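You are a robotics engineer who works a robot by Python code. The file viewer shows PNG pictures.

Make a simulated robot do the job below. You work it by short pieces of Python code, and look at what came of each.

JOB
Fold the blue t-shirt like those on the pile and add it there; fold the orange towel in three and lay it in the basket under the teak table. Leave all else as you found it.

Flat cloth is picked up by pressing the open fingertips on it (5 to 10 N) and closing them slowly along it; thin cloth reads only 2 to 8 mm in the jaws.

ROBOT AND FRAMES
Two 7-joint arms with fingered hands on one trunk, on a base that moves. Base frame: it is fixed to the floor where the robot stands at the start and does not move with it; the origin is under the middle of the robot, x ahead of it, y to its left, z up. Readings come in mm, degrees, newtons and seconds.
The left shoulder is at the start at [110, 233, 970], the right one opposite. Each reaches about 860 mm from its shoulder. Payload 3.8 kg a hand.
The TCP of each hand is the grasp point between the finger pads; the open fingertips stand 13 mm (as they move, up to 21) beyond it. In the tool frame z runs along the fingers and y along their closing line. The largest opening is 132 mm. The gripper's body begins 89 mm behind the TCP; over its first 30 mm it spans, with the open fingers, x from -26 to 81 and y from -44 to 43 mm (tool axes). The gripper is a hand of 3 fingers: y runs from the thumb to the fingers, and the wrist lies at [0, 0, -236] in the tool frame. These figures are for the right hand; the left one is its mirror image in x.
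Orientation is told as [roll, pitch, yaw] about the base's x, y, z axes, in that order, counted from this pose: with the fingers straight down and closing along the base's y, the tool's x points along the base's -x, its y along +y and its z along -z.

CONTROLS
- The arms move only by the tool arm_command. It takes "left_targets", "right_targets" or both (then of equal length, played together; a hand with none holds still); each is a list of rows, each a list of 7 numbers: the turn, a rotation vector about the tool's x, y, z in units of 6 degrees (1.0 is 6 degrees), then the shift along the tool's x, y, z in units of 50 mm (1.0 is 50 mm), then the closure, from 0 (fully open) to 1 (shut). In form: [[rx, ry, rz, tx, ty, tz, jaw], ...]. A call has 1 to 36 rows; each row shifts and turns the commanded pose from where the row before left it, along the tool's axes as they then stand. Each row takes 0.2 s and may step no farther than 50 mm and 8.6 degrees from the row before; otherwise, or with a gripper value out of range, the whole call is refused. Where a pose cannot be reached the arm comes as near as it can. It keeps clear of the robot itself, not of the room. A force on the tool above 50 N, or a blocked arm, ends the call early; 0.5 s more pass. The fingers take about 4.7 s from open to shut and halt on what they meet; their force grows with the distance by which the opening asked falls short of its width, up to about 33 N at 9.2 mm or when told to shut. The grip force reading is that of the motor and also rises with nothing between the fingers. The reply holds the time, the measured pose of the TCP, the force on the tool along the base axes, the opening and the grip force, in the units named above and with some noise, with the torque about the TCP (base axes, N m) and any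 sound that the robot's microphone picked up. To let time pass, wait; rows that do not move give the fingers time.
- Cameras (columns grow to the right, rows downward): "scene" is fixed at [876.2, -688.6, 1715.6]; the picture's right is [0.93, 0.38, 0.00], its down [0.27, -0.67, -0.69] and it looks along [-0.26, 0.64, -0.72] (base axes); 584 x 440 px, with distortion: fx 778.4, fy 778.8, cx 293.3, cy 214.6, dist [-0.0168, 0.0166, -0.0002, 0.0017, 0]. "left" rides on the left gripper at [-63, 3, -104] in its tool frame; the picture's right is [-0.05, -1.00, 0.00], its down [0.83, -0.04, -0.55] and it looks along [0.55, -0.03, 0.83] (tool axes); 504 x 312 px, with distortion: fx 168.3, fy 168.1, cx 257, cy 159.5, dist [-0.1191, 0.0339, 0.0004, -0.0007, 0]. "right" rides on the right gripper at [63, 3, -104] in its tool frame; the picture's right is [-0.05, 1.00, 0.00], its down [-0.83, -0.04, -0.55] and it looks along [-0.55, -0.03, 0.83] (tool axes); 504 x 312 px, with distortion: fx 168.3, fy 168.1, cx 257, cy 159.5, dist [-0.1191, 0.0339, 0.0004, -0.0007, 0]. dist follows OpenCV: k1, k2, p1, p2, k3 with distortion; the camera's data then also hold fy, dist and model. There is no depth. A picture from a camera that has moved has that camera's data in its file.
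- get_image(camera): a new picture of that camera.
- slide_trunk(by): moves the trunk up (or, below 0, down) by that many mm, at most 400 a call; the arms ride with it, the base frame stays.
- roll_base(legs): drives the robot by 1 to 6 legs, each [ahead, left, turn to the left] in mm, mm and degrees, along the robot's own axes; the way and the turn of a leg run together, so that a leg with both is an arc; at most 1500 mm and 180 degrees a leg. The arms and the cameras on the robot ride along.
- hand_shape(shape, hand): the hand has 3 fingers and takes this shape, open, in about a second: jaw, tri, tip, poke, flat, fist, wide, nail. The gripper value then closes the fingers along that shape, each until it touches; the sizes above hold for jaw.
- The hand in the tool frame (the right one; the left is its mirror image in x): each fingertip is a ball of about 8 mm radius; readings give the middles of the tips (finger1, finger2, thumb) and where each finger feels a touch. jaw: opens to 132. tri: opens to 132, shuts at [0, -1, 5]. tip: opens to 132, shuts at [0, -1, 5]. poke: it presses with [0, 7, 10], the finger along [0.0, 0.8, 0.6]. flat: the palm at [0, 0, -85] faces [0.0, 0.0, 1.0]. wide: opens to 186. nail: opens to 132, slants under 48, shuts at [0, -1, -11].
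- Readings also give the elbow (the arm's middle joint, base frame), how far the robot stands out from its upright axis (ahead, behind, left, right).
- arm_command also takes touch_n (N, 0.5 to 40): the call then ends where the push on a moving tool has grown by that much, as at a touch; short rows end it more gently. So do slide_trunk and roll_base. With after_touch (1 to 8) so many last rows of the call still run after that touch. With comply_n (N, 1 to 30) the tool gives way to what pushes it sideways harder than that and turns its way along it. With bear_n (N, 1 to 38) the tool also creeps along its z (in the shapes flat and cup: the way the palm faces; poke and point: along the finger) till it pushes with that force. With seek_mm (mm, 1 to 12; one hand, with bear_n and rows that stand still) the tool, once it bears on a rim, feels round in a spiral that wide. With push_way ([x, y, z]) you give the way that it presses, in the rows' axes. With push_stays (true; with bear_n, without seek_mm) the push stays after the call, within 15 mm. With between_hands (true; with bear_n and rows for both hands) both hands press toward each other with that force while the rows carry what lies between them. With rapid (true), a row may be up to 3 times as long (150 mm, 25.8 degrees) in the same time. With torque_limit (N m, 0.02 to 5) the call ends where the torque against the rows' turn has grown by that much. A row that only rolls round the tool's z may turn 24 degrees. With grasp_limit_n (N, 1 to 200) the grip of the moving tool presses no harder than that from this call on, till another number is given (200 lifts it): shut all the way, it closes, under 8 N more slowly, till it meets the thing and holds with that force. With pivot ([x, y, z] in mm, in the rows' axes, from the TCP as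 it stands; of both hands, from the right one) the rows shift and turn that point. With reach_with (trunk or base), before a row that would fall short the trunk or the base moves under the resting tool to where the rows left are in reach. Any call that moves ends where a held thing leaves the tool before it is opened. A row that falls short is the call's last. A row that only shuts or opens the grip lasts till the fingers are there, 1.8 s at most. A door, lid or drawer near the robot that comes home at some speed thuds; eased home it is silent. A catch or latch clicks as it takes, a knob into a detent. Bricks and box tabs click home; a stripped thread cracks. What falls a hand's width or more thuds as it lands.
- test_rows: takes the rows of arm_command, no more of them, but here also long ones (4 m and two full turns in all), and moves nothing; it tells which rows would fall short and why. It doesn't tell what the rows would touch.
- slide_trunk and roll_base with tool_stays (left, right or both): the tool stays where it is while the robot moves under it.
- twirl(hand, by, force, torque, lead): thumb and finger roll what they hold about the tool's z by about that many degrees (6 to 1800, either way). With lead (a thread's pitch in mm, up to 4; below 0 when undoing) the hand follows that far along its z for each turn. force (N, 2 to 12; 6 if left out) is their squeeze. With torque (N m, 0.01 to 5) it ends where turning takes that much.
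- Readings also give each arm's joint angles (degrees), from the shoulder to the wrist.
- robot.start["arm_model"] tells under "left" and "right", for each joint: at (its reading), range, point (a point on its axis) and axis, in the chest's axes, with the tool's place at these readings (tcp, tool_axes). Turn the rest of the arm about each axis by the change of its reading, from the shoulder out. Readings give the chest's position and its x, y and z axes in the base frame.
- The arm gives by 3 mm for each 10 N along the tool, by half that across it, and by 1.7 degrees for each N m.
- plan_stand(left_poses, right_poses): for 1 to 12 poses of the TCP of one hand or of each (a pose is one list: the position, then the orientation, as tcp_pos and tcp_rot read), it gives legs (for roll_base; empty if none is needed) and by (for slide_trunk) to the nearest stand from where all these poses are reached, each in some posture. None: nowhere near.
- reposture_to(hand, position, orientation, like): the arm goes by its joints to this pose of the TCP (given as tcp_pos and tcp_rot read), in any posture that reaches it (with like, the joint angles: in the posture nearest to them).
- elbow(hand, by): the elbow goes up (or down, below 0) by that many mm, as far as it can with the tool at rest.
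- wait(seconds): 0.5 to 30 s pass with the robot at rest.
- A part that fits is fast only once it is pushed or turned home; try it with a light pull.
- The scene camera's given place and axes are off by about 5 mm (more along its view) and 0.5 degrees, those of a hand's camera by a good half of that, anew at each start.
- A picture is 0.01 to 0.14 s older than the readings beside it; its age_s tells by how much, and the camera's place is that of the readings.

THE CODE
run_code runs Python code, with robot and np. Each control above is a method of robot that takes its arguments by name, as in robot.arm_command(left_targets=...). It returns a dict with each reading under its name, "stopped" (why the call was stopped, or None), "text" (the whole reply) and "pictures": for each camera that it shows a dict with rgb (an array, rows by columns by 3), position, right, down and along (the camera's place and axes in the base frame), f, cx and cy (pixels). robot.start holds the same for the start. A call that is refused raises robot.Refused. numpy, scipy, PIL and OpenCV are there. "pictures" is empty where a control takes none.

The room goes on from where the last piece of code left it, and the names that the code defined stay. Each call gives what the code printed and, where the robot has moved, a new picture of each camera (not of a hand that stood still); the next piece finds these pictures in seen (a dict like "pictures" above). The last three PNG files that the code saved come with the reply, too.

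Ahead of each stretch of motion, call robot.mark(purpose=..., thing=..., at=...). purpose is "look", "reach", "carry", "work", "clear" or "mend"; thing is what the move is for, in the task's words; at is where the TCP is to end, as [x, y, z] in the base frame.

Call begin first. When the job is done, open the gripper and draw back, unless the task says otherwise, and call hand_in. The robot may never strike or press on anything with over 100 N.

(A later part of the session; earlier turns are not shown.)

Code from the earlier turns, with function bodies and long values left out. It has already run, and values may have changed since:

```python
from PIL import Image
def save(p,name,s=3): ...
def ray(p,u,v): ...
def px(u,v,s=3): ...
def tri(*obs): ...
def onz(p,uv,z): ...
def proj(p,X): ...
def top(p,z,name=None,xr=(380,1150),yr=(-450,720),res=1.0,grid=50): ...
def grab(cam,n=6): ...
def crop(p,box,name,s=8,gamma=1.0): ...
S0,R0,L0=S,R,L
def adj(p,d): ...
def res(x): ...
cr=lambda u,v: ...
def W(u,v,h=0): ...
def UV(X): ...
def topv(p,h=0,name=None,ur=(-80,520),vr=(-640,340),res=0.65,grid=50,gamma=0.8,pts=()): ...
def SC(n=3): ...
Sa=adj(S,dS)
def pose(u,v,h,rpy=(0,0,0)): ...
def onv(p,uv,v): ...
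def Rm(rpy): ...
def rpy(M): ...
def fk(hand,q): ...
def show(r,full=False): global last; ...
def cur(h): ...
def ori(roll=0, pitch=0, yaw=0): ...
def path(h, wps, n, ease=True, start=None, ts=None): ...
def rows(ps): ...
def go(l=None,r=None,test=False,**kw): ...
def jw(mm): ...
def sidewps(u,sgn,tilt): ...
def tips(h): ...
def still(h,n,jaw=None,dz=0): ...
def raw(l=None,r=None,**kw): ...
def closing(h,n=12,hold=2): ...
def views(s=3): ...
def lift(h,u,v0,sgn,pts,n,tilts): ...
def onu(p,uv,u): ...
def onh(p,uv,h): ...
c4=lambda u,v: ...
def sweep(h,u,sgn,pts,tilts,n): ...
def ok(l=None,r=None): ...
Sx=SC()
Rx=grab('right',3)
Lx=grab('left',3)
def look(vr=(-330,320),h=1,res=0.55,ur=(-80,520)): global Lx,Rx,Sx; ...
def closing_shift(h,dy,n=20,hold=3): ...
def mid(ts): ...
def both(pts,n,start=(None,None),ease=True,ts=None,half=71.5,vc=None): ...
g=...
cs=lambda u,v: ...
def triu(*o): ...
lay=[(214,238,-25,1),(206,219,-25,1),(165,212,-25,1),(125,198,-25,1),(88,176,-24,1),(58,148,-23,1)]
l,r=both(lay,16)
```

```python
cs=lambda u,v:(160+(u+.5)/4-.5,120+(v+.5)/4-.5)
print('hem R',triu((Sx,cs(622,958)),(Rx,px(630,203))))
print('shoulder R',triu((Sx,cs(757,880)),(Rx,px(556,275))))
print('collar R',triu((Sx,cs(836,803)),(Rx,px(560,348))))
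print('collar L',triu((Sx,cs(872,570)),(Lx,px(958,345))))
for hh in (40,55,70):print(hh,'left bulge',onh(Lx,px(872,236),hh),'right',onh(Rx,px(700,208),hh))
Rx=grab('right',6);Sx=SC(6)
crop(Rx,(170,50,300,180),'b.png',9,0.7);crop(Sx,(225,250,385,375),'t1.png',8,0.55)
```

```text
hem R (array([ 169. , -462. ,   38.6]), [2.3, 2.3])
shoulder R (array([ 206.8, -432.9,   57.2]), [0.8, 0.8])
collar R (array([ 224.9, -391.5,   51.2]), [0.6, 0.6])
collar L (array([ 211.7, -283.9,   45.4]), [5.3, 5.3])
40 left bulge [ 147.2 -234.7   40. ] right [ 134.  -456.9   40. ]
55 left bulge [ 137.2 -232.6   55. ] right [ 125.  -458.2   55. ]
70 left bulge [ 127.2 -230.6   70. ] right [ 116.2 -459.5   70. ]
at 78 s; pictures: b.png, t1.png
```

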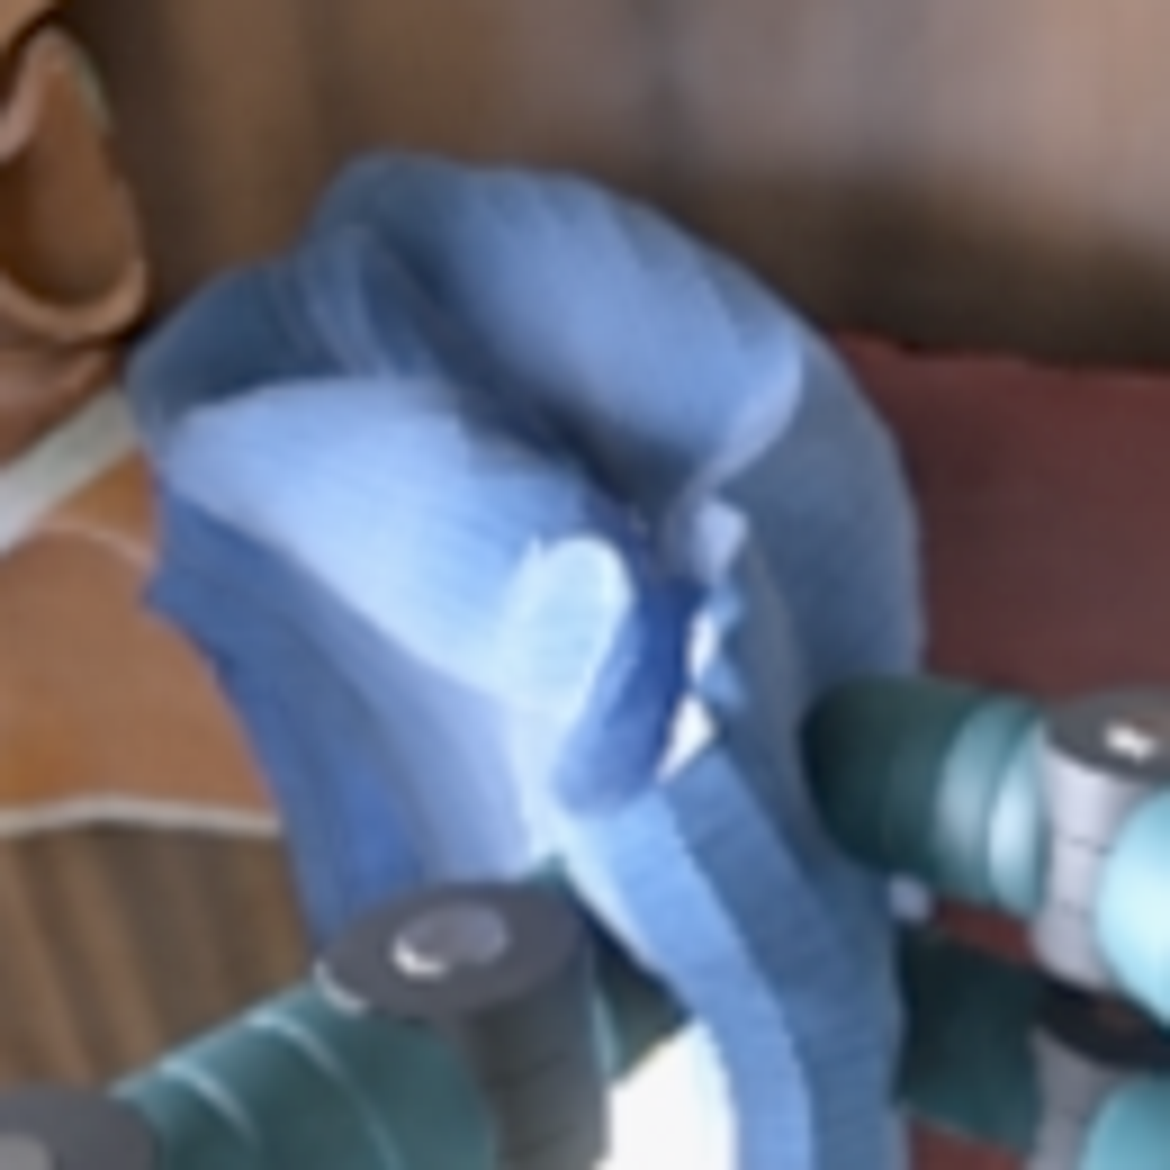

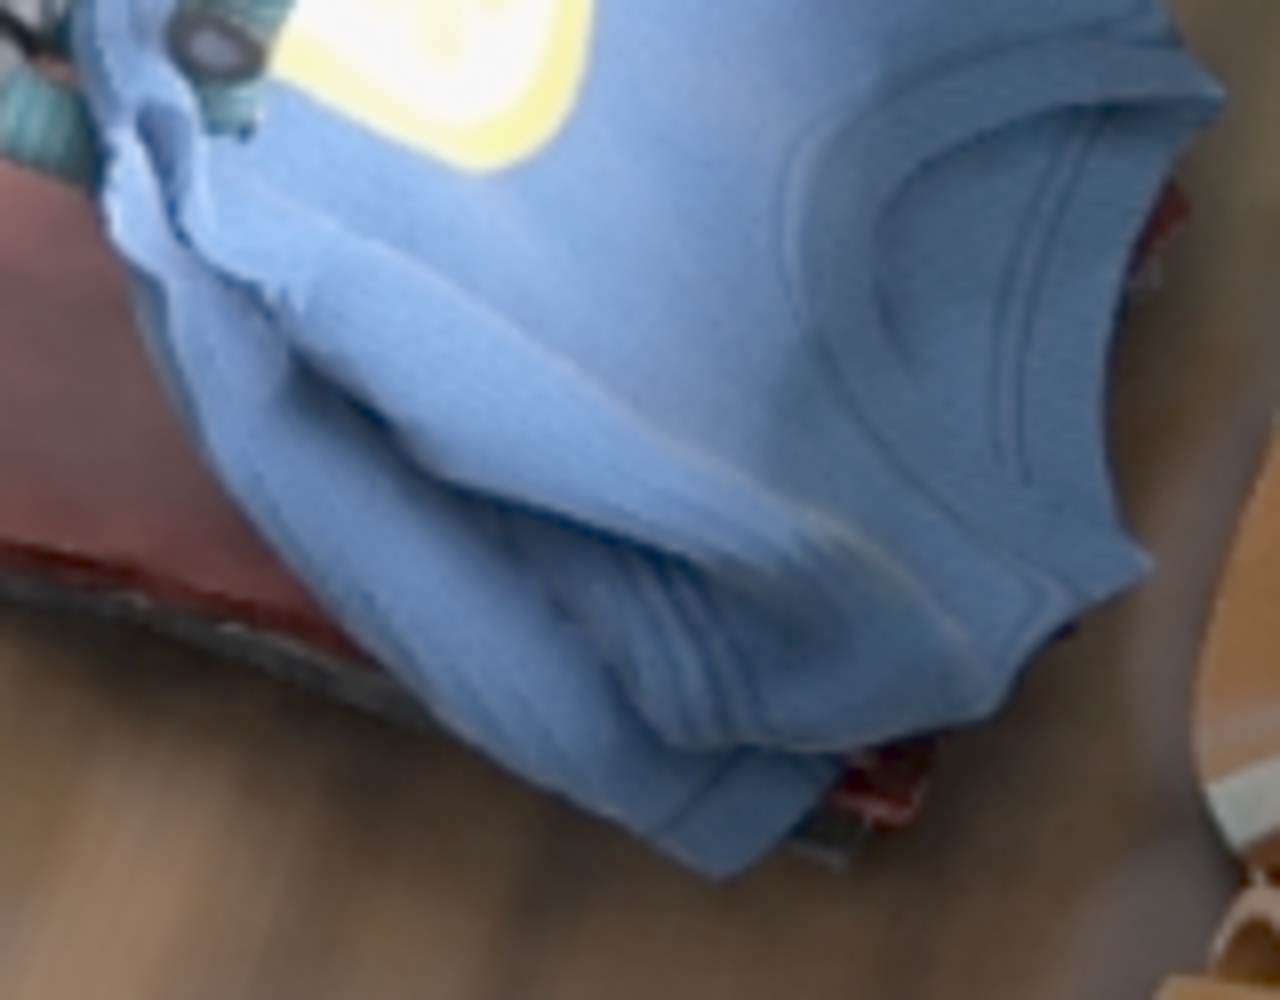

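```python
lay=[(33,112,-22,1),(18,80,-22,1),(11,57,-22,1)]
l,r=both(lay,9)
if ok(l,r):
    x=go(l,r);look(vr=(-520,-160),ur=(-80,280),h=50,res=0.35)
```

```text
t 80.5 stopped None
left uvh [  10.1 -268.5   53.5] rot [-21.9  -0.1  95.9] F [-0.7, 0.2, 3.8] w 13.4 gf 32.3 q [137.1, 9.3, -88.5, 101.4, -92.1, 88.6, 141.9] elb [119.1 -62.9 361. ]
right uvh [  10.9 -412.6   59.5] rot [-22.1   0.4  96. ] F [-1.0, 1.6, 3.6] w 12.2 gf 32.9 q [36.9, 102.4, -7.8, 143.9, 79.7, -65.4, -134.4] elb [-318.9 -583.8  320.2]
left_fingertips: [[-11.7, 10.2, 3.1], [12.0, 10.0, 2.8], [0.0, -10.4, 2.4]] | right_fingertips: [[10.7, 9.8, 3.0], [-12.4, 10.4, 3.1], [-0.5, -10.3, 1.4]] | left joints allow a turn about the tool's z of: [310.0, -30.0] | right joints allow a turn about the tool's z of: [320.0, -30.0] | trunk travel left (down, up): [-357.0, 124.0] | robot x, y, heading: [219.2, 267.8, -15.0] | chest position: [258.9, 258.3, 1057.4]
at 81 s; pictures: scene, right, left, t1.png, b.png, c.png
```

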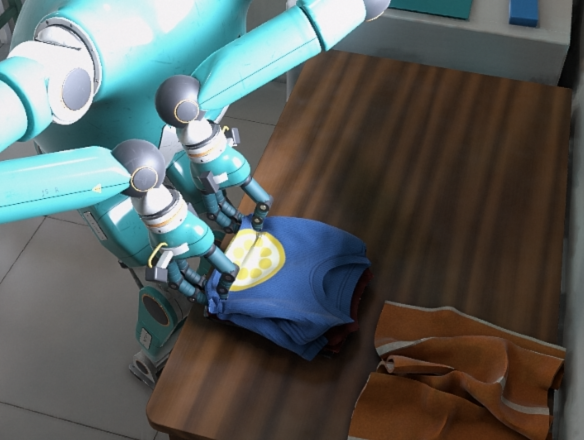

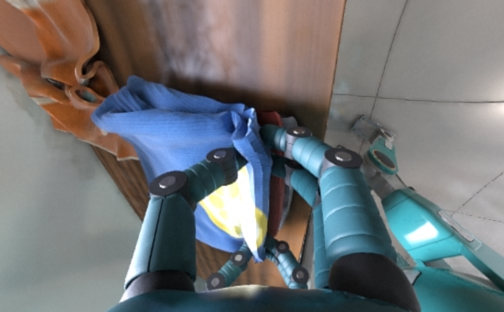

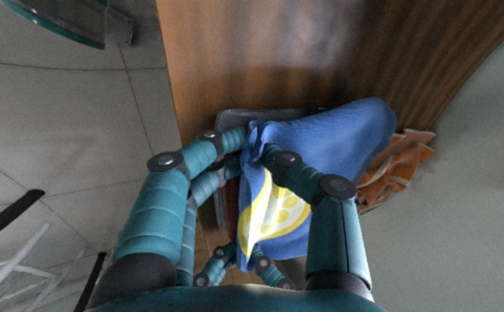

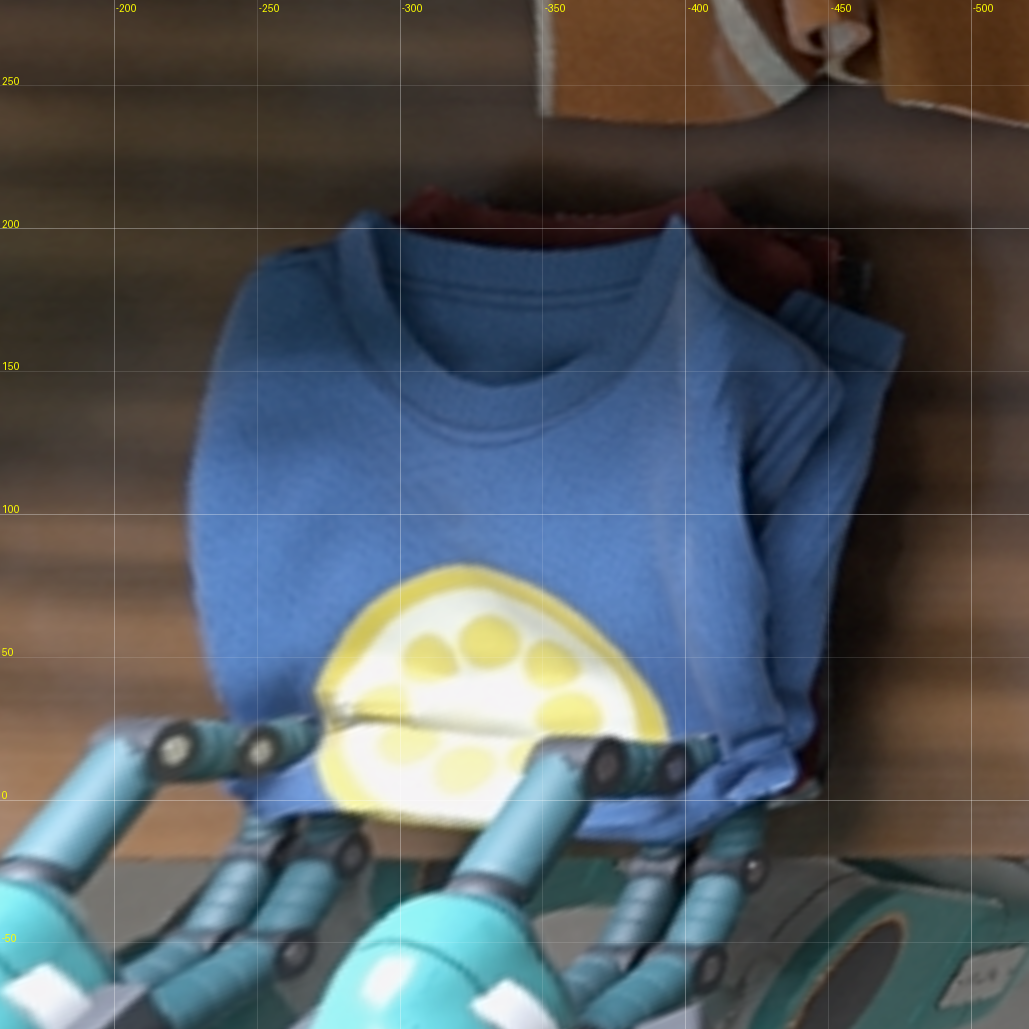

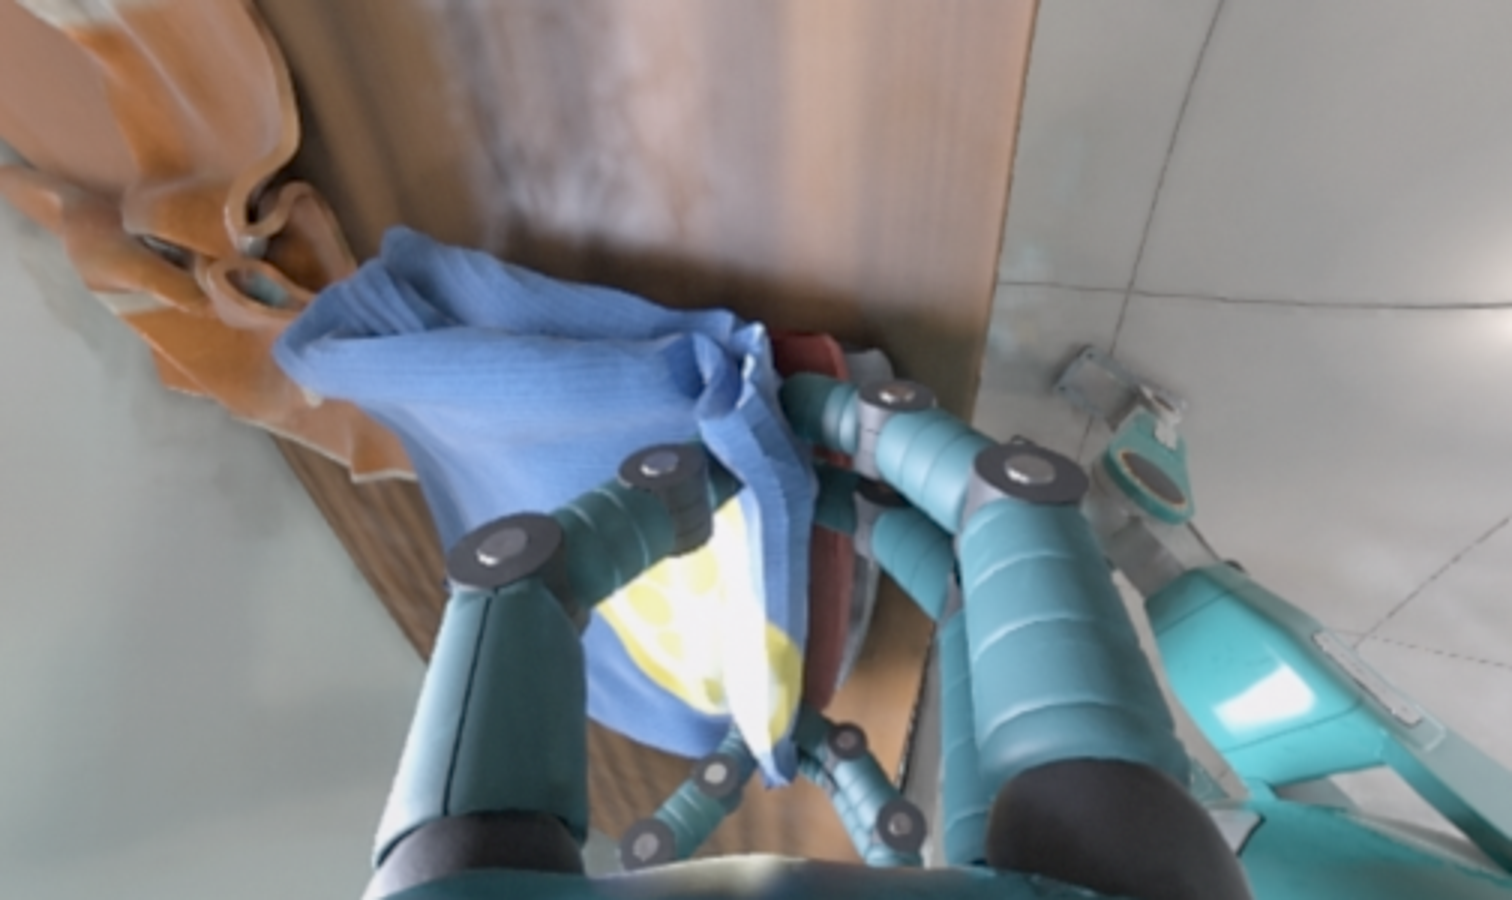

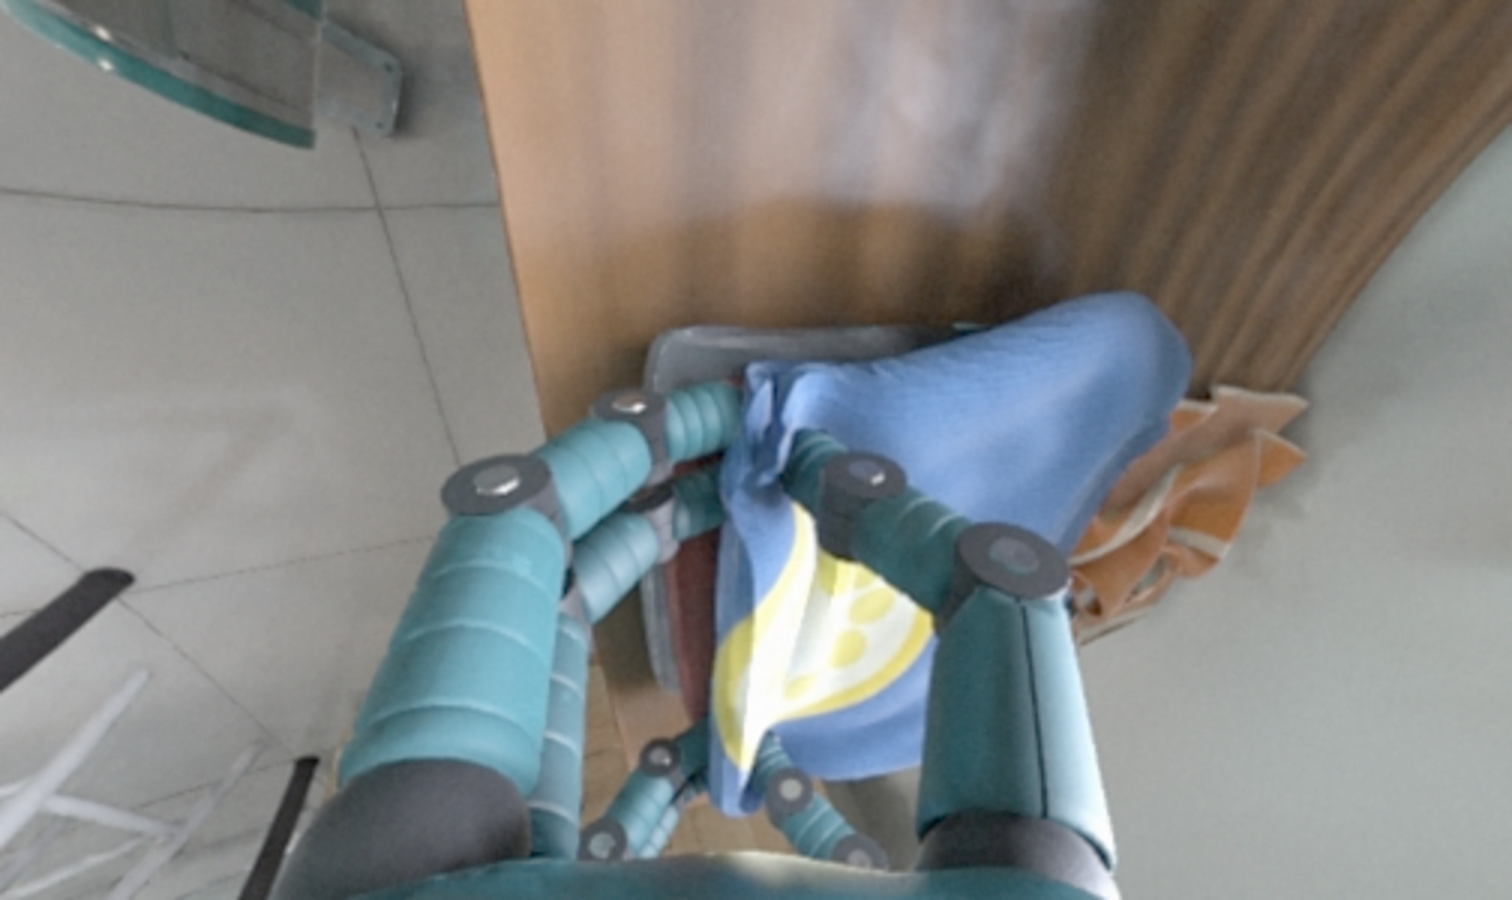

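```python
robot.mark(purpose='clear',thing='blue t-shirt',at=list(W(-5,-270,110)))
j=jw(66)
l,r=both([(5,64,-18,jw(32)),(-8,72,-12,j),(-4,115,-6,j)],15,ease=False,ts=[0,6,11,15])
if ok(l,r):
    x=go(l,r);look(vr=(-520,-160),ur=(-80,280),h=60,res=0.35)
```

```text
t 85.8 stopped None
left uvh [  -3.6 -270.6  107.2] rot [-5.6 -0.2 95.8] F [0.2, 0.0, 0.0] w 65.0 gf 0.1 q [134.5, 16.7, -78.0, 98.7, -80.4, 88.2, 131.8] elb [148.7 -30.  365.2]
right uvh [  -3.9 -413.2  112.7] rot [-6.  -0.2 95.8] F [-0.1, 0.2, -0.2] w 65.9 gf 0.1 q [65.7, 90.6, -17.4, 134.7, 99.6, -96.7, -137.4] elb [-260.6 -591.9  282.9]
left_fingertips: [[-12.6, 40.7, 4.7], [11.7, 39.9, 4.8], [0.5, -42.5, 4.4]] | right_fingertips: [[12.5, 41.3, 5.1], [-11.8, 41.5, 4.9], [-0.3, -41.8, 4.3]] | left joints allow a turn about the tool's z of: [300.0, -40.0] | right joints allow a turn about the tool's z of: [310.0, -30.0] | trunk travel left (down, up): [-358.0, 124.0] | robot x, y, heading: [219.3, 267.8, -15.0] | chest position: [259.3, 257.9, 1057.2]
at 86 s; pictures: scene, right, left, t1.png, b.png, c.png
```

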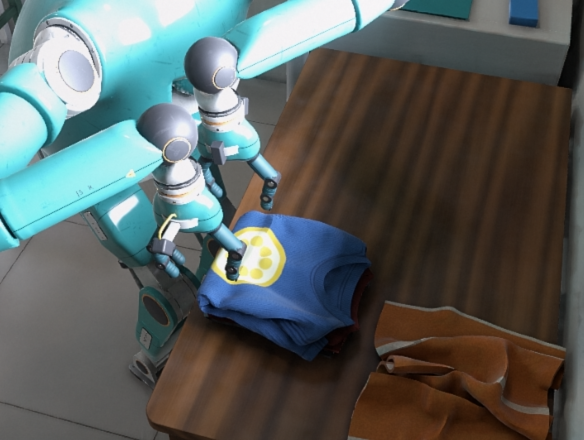

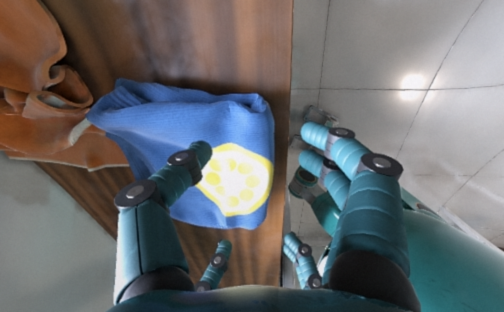

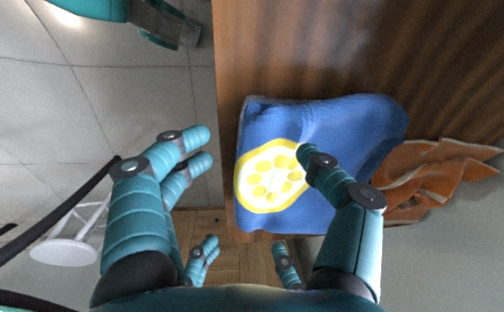

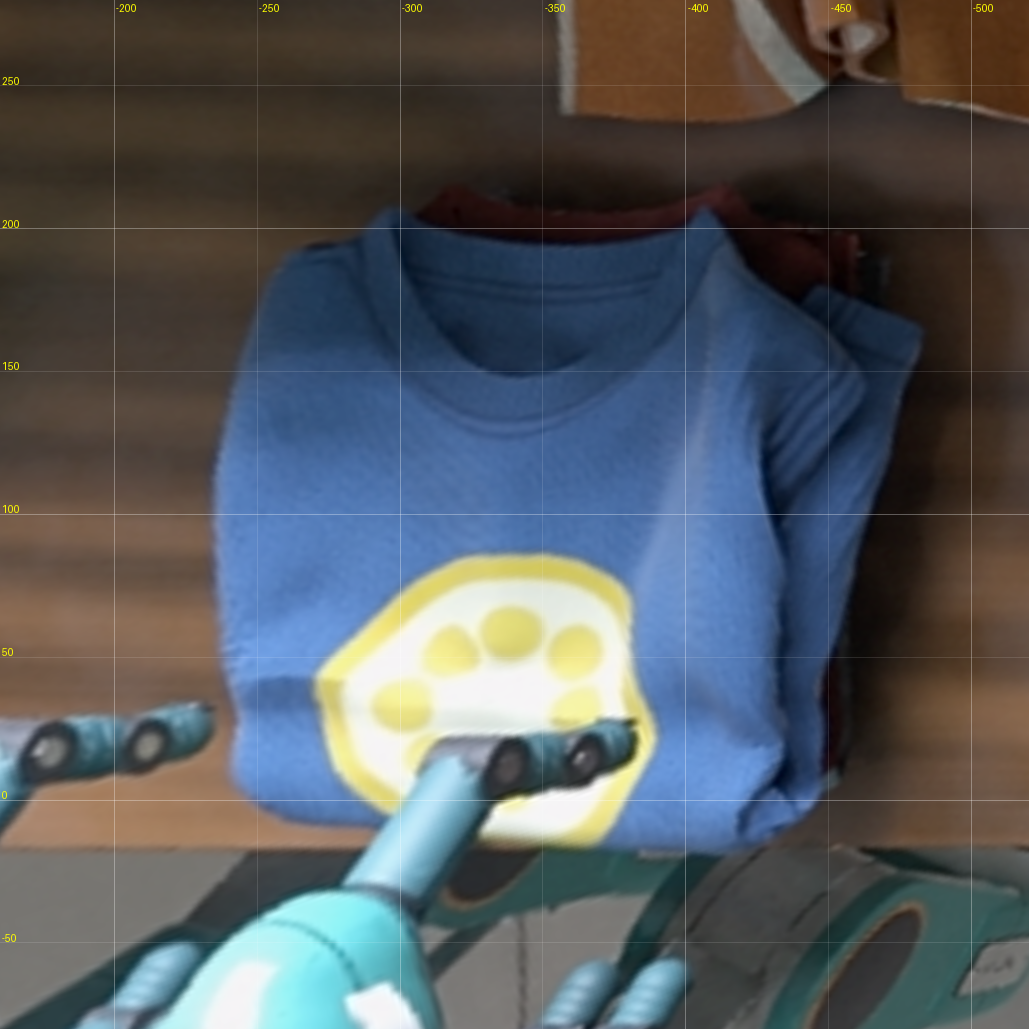

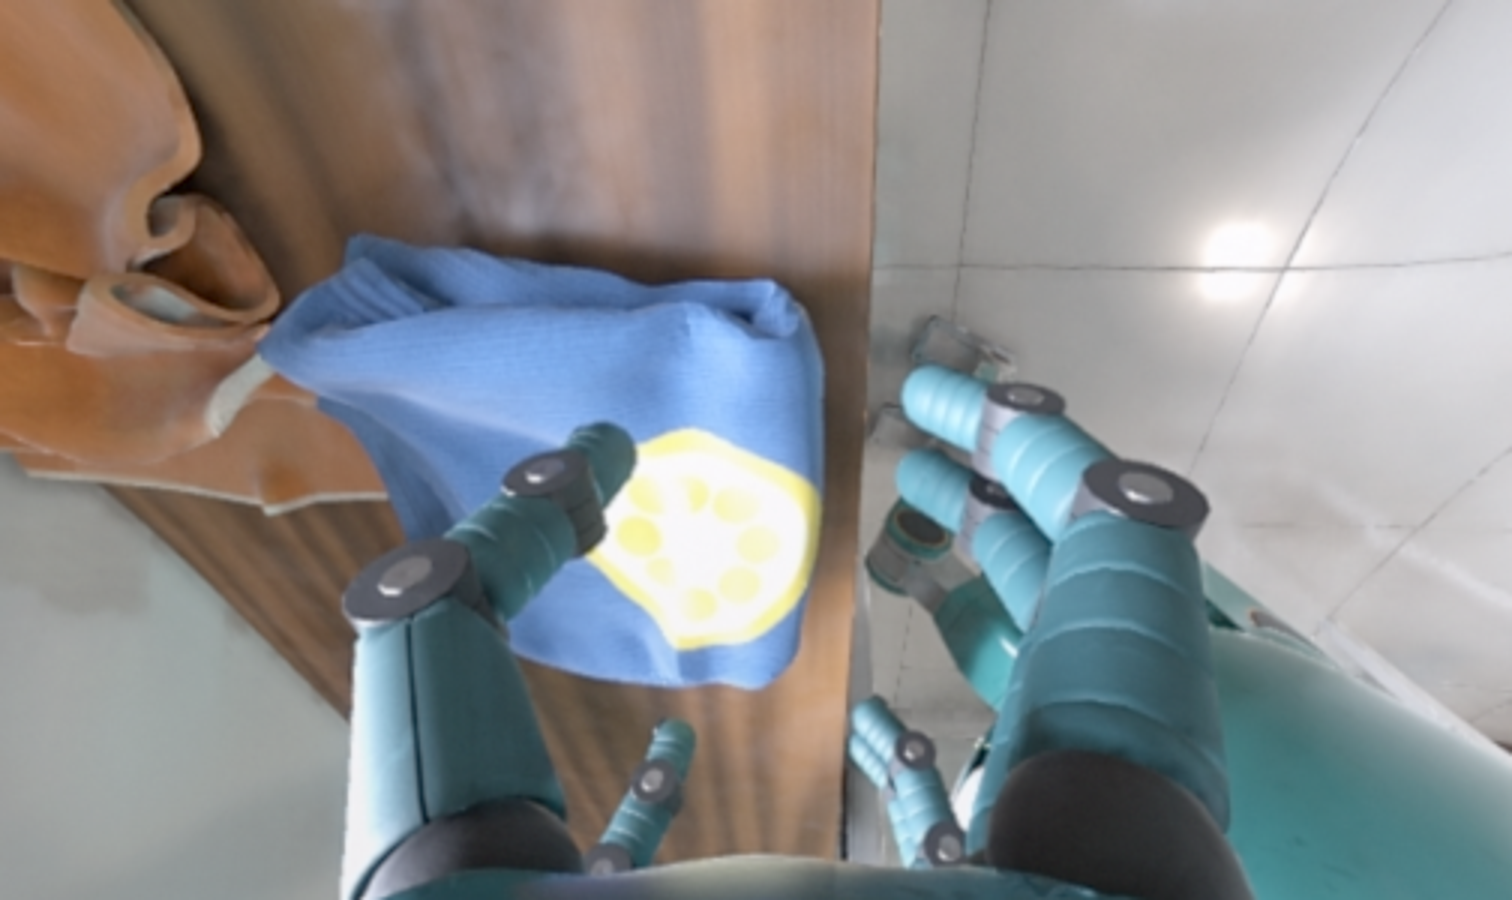

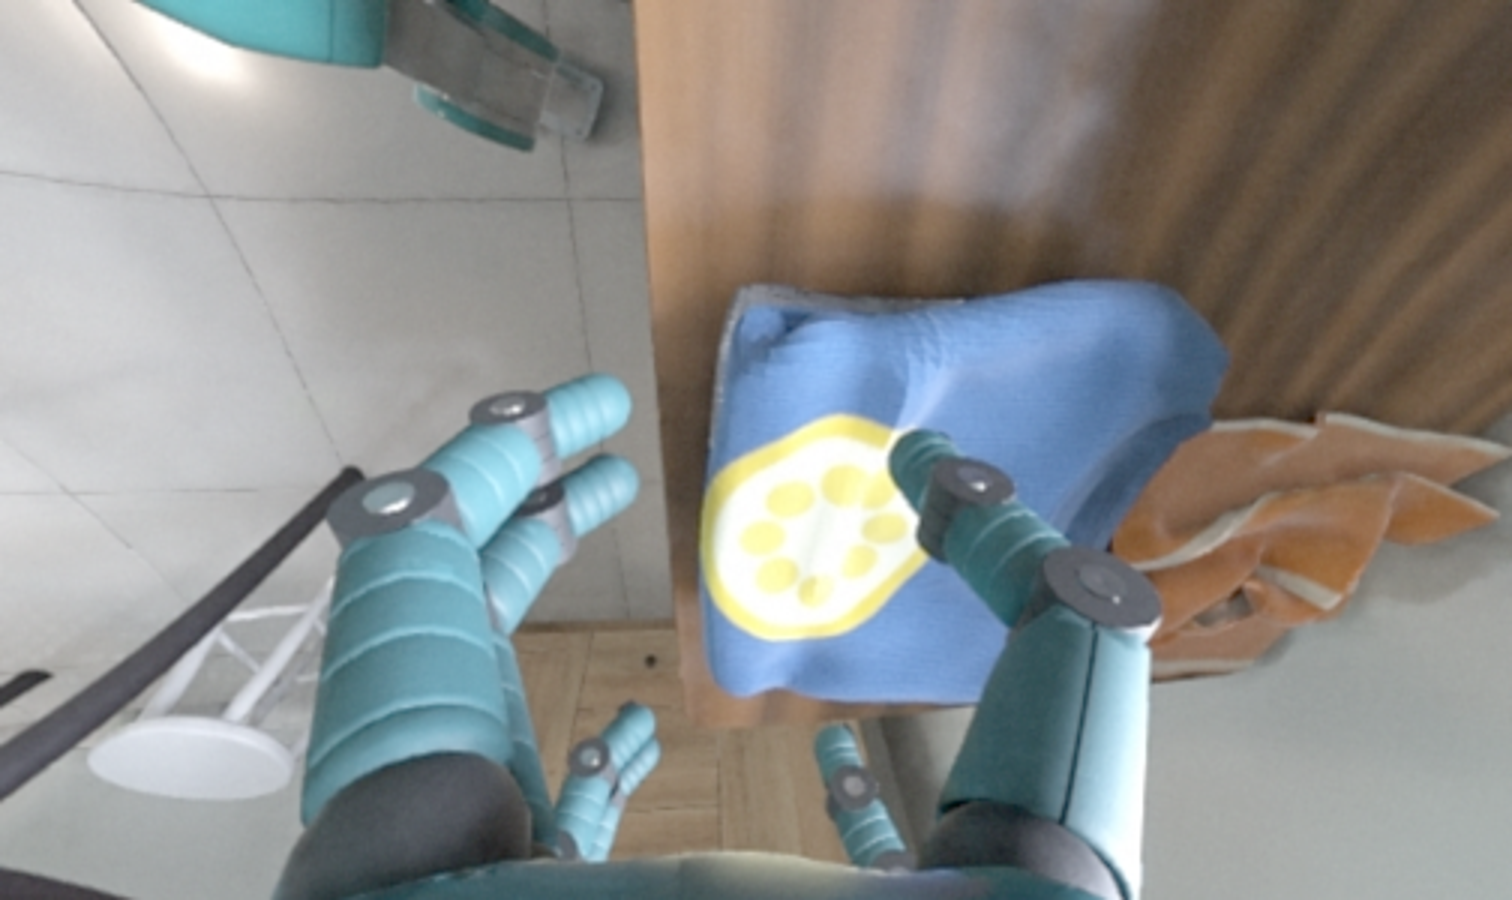

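```python
def trio(h,name,ur=(-60,260),vr=(-510,-190),res=0.6,hl=-4):
    ims=[topv(Sx,h,ur=ur,vr=vr,res=res),topv(Lx,h+hl,ur=ur,vr=vr,res=res),topv(Rx,h,ur=ur,vr=vr,res=res)]
    I=Image.new('RGB',(sum(i.width for i in ims),ims[0].height));x=0
    for i in ims:I.paste(i,(x,0));x+=i.width
    if name:I.save(name)
    return I
trio(45,'t1.png');trio(60,'b.png');trio(75,'c.png')
```

```text
at 86 s; pictures: t1.png, b.png, c.png
```

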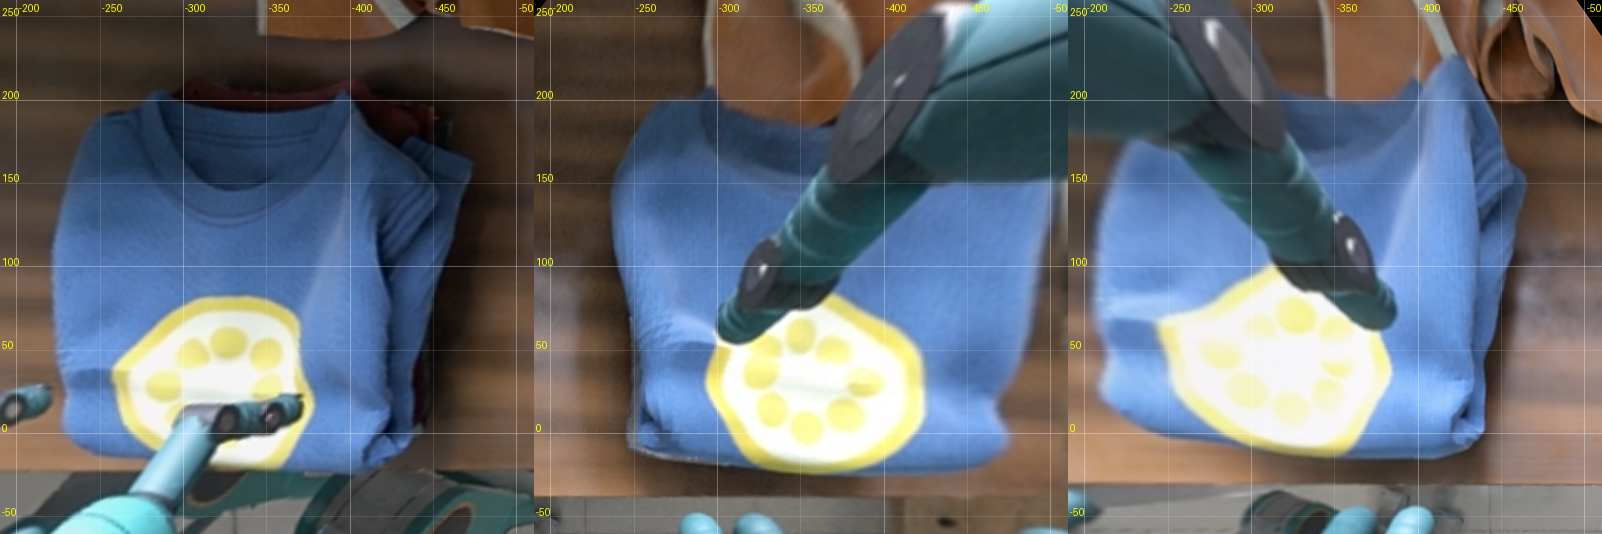

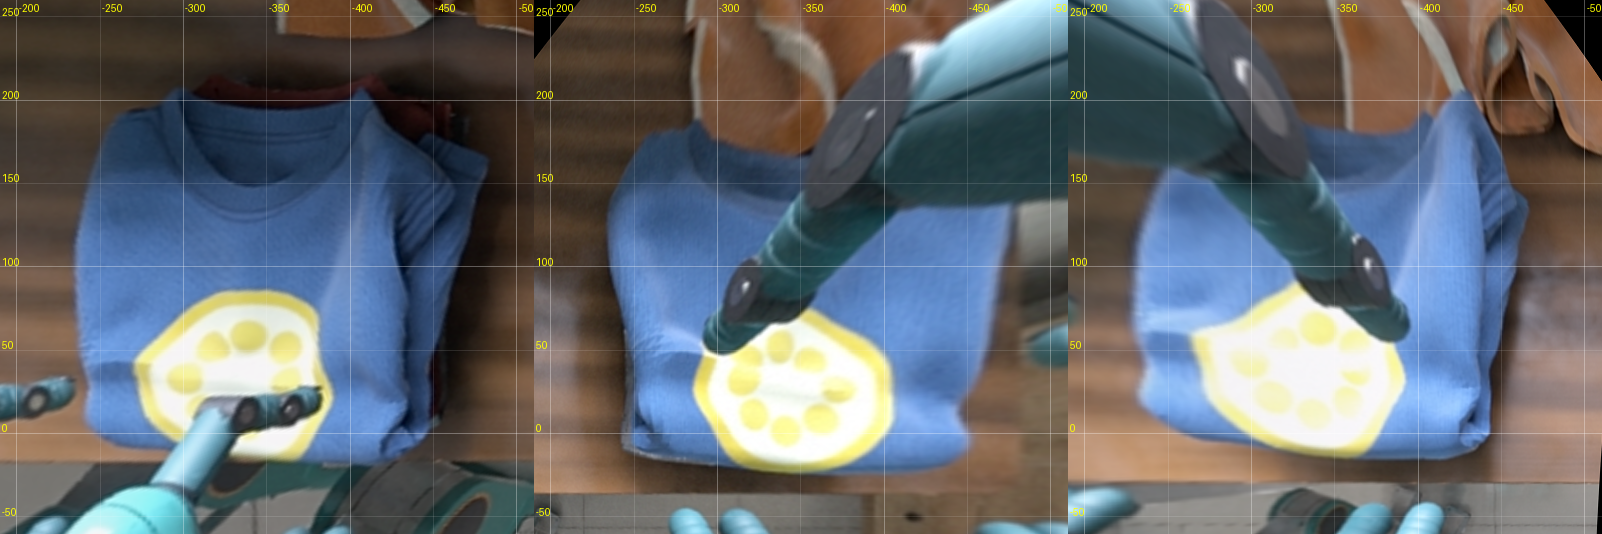

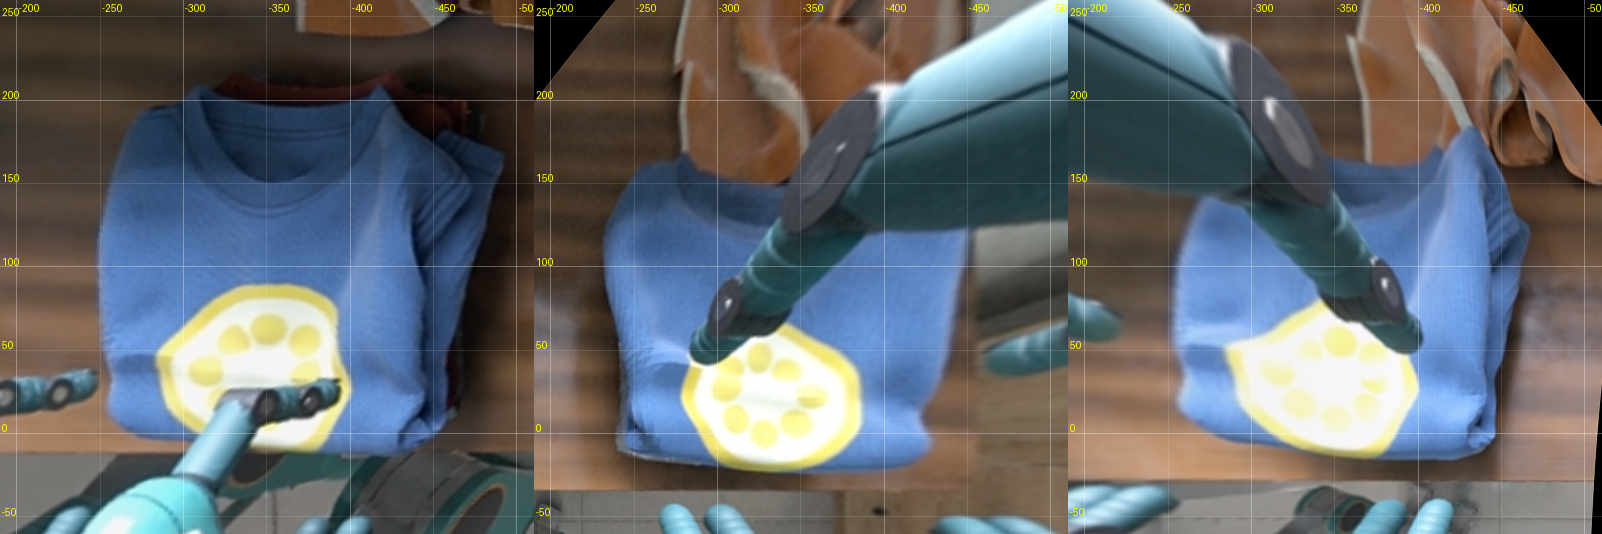

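```python
robot.mark(purpose='work',thing='blue t-shirt',at=list(W(128,-241,50)))
j=jw(45)
l=path('left',[(W(80,-215,105),ori(yaw=84,roll=-6),j),(W(125,-203,70),ori(yaw=80,roll=-12),j),(W(128,-208,50),ori(yaw=80,roll=-12),j)],12)
r=path('right',[(W(80,-478,108),ori(yaw=96),j),(W(122,-496,68),ori(yaw=100),j),(W(125,-490,44),ori(yaw=100),j)],12)
l2=path('left',[(W(128,-243,49),ori(yaw=80,roll=-12),j)],9,start=l[-1])
r2=path('right',[(W(125,-465,48),ori(yaw=100),j),(W(125,-449,57),ori(yaw=100),j)],9,start=r[-1])
if ok(l+l2[1:],r+r2[1:]):
    x=go(l,r)
    l2=path('left',[(W(128,-243,49),ori(yaw=80,roll=-12),j)],9)
    r2=path('right',[(W(125,-465,48),ori(yaw=100),j),(W(125,-449,57),ori(yaw=100),j)],9)
    x=go(l2,r2,touch_n=4)
    look();trio(55,'t1.png')
```

```text
t 88.7 stopped None
left uvh [ 128.9 -207.3   49.7] rot [-2.2 11.6 85.8] F [0.0, 0.3, -0.4] w 43.7 gf 0.0 q [116.2, 43.6, -78.0, 112.0, -92.8, 75.2, 106.0] elb [226.8 122.7 301.1]
right uvh [ 124.9 -489.7   43.5] rot [4.000e-01 1.000e-01 1.057e+02] F [0.1, 0.1, -0.1] w 45.1 gf 0.1 q [81.7, 71.8, -41.5, 98.2, 83.7, -100.1, -168.0] elb [-157.5 -570.2  232.1]
left_fingertips: [[-12.9, 30.1, 6.3], [12.4, 30.8, 5.4], [0.0, -31.7, 4.3]] | right_fingertips: [[11.7, 31.4, 4.6], [-11.5, 31.1, 4.5], [1.2, -31.9, 4.0]] | left joints allow a turn about the tool's z of: [270.0, -60.0] | right joints allow a turn about the tool's z of: [340.0, 0.0] | trunk travel left (down, up): [-358.0, 124.0] | robot x, y, heading: [219.3, 267.8, -15.0] | chest position: [259.3, 258.0, 1057.7]
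t 91.1 stopped None
left uvh [ 127.8 -243.1   49.8] rot [-2.4 12.  85.8] F [0.0, 1.4, 0.2] w 43.8 gf 0.1 q [117.2, 37.8, -77.9, 105.2, -93.0, 75.4, 105.1] elb [220.6  90.  298.2]
right uvh [ 125.2 -449.2   57.6] rot [-2.000e-01  1.000e-01  1.062e+02] F [0.2, -0.4, -0.1] w 45.1 gf 0.1 q [83.8, 69.5, -41.3, 103.4, 84.6, -102.5, -161.0] elb [-144.2 -565.5  232. ]
left_fingertips: [[-12.9, 30.1, 6.3], [12.4, 30.8, 5.4], [0.0, -31.7, 4.3]] | right_fingertips: [[11.7, 31.4, 4.6], [-11.5, 31.1, 4.5], [1.2, -31.9, 4.0]] | left joints allow a turn about the tool's z of: [270.0, -80.0] | right joints allow a turn about the tool's z of: [330.0, -10.0] | trunk travel left (down, up): [-358.0, 124.0] | robot x, y, heading: [219.3, 267.8, -15.0] | chest position: [259.3, 257.9, 1057.7]
at 91 s; pictures: scene, right, left, b.png, c.png, t1.png
```

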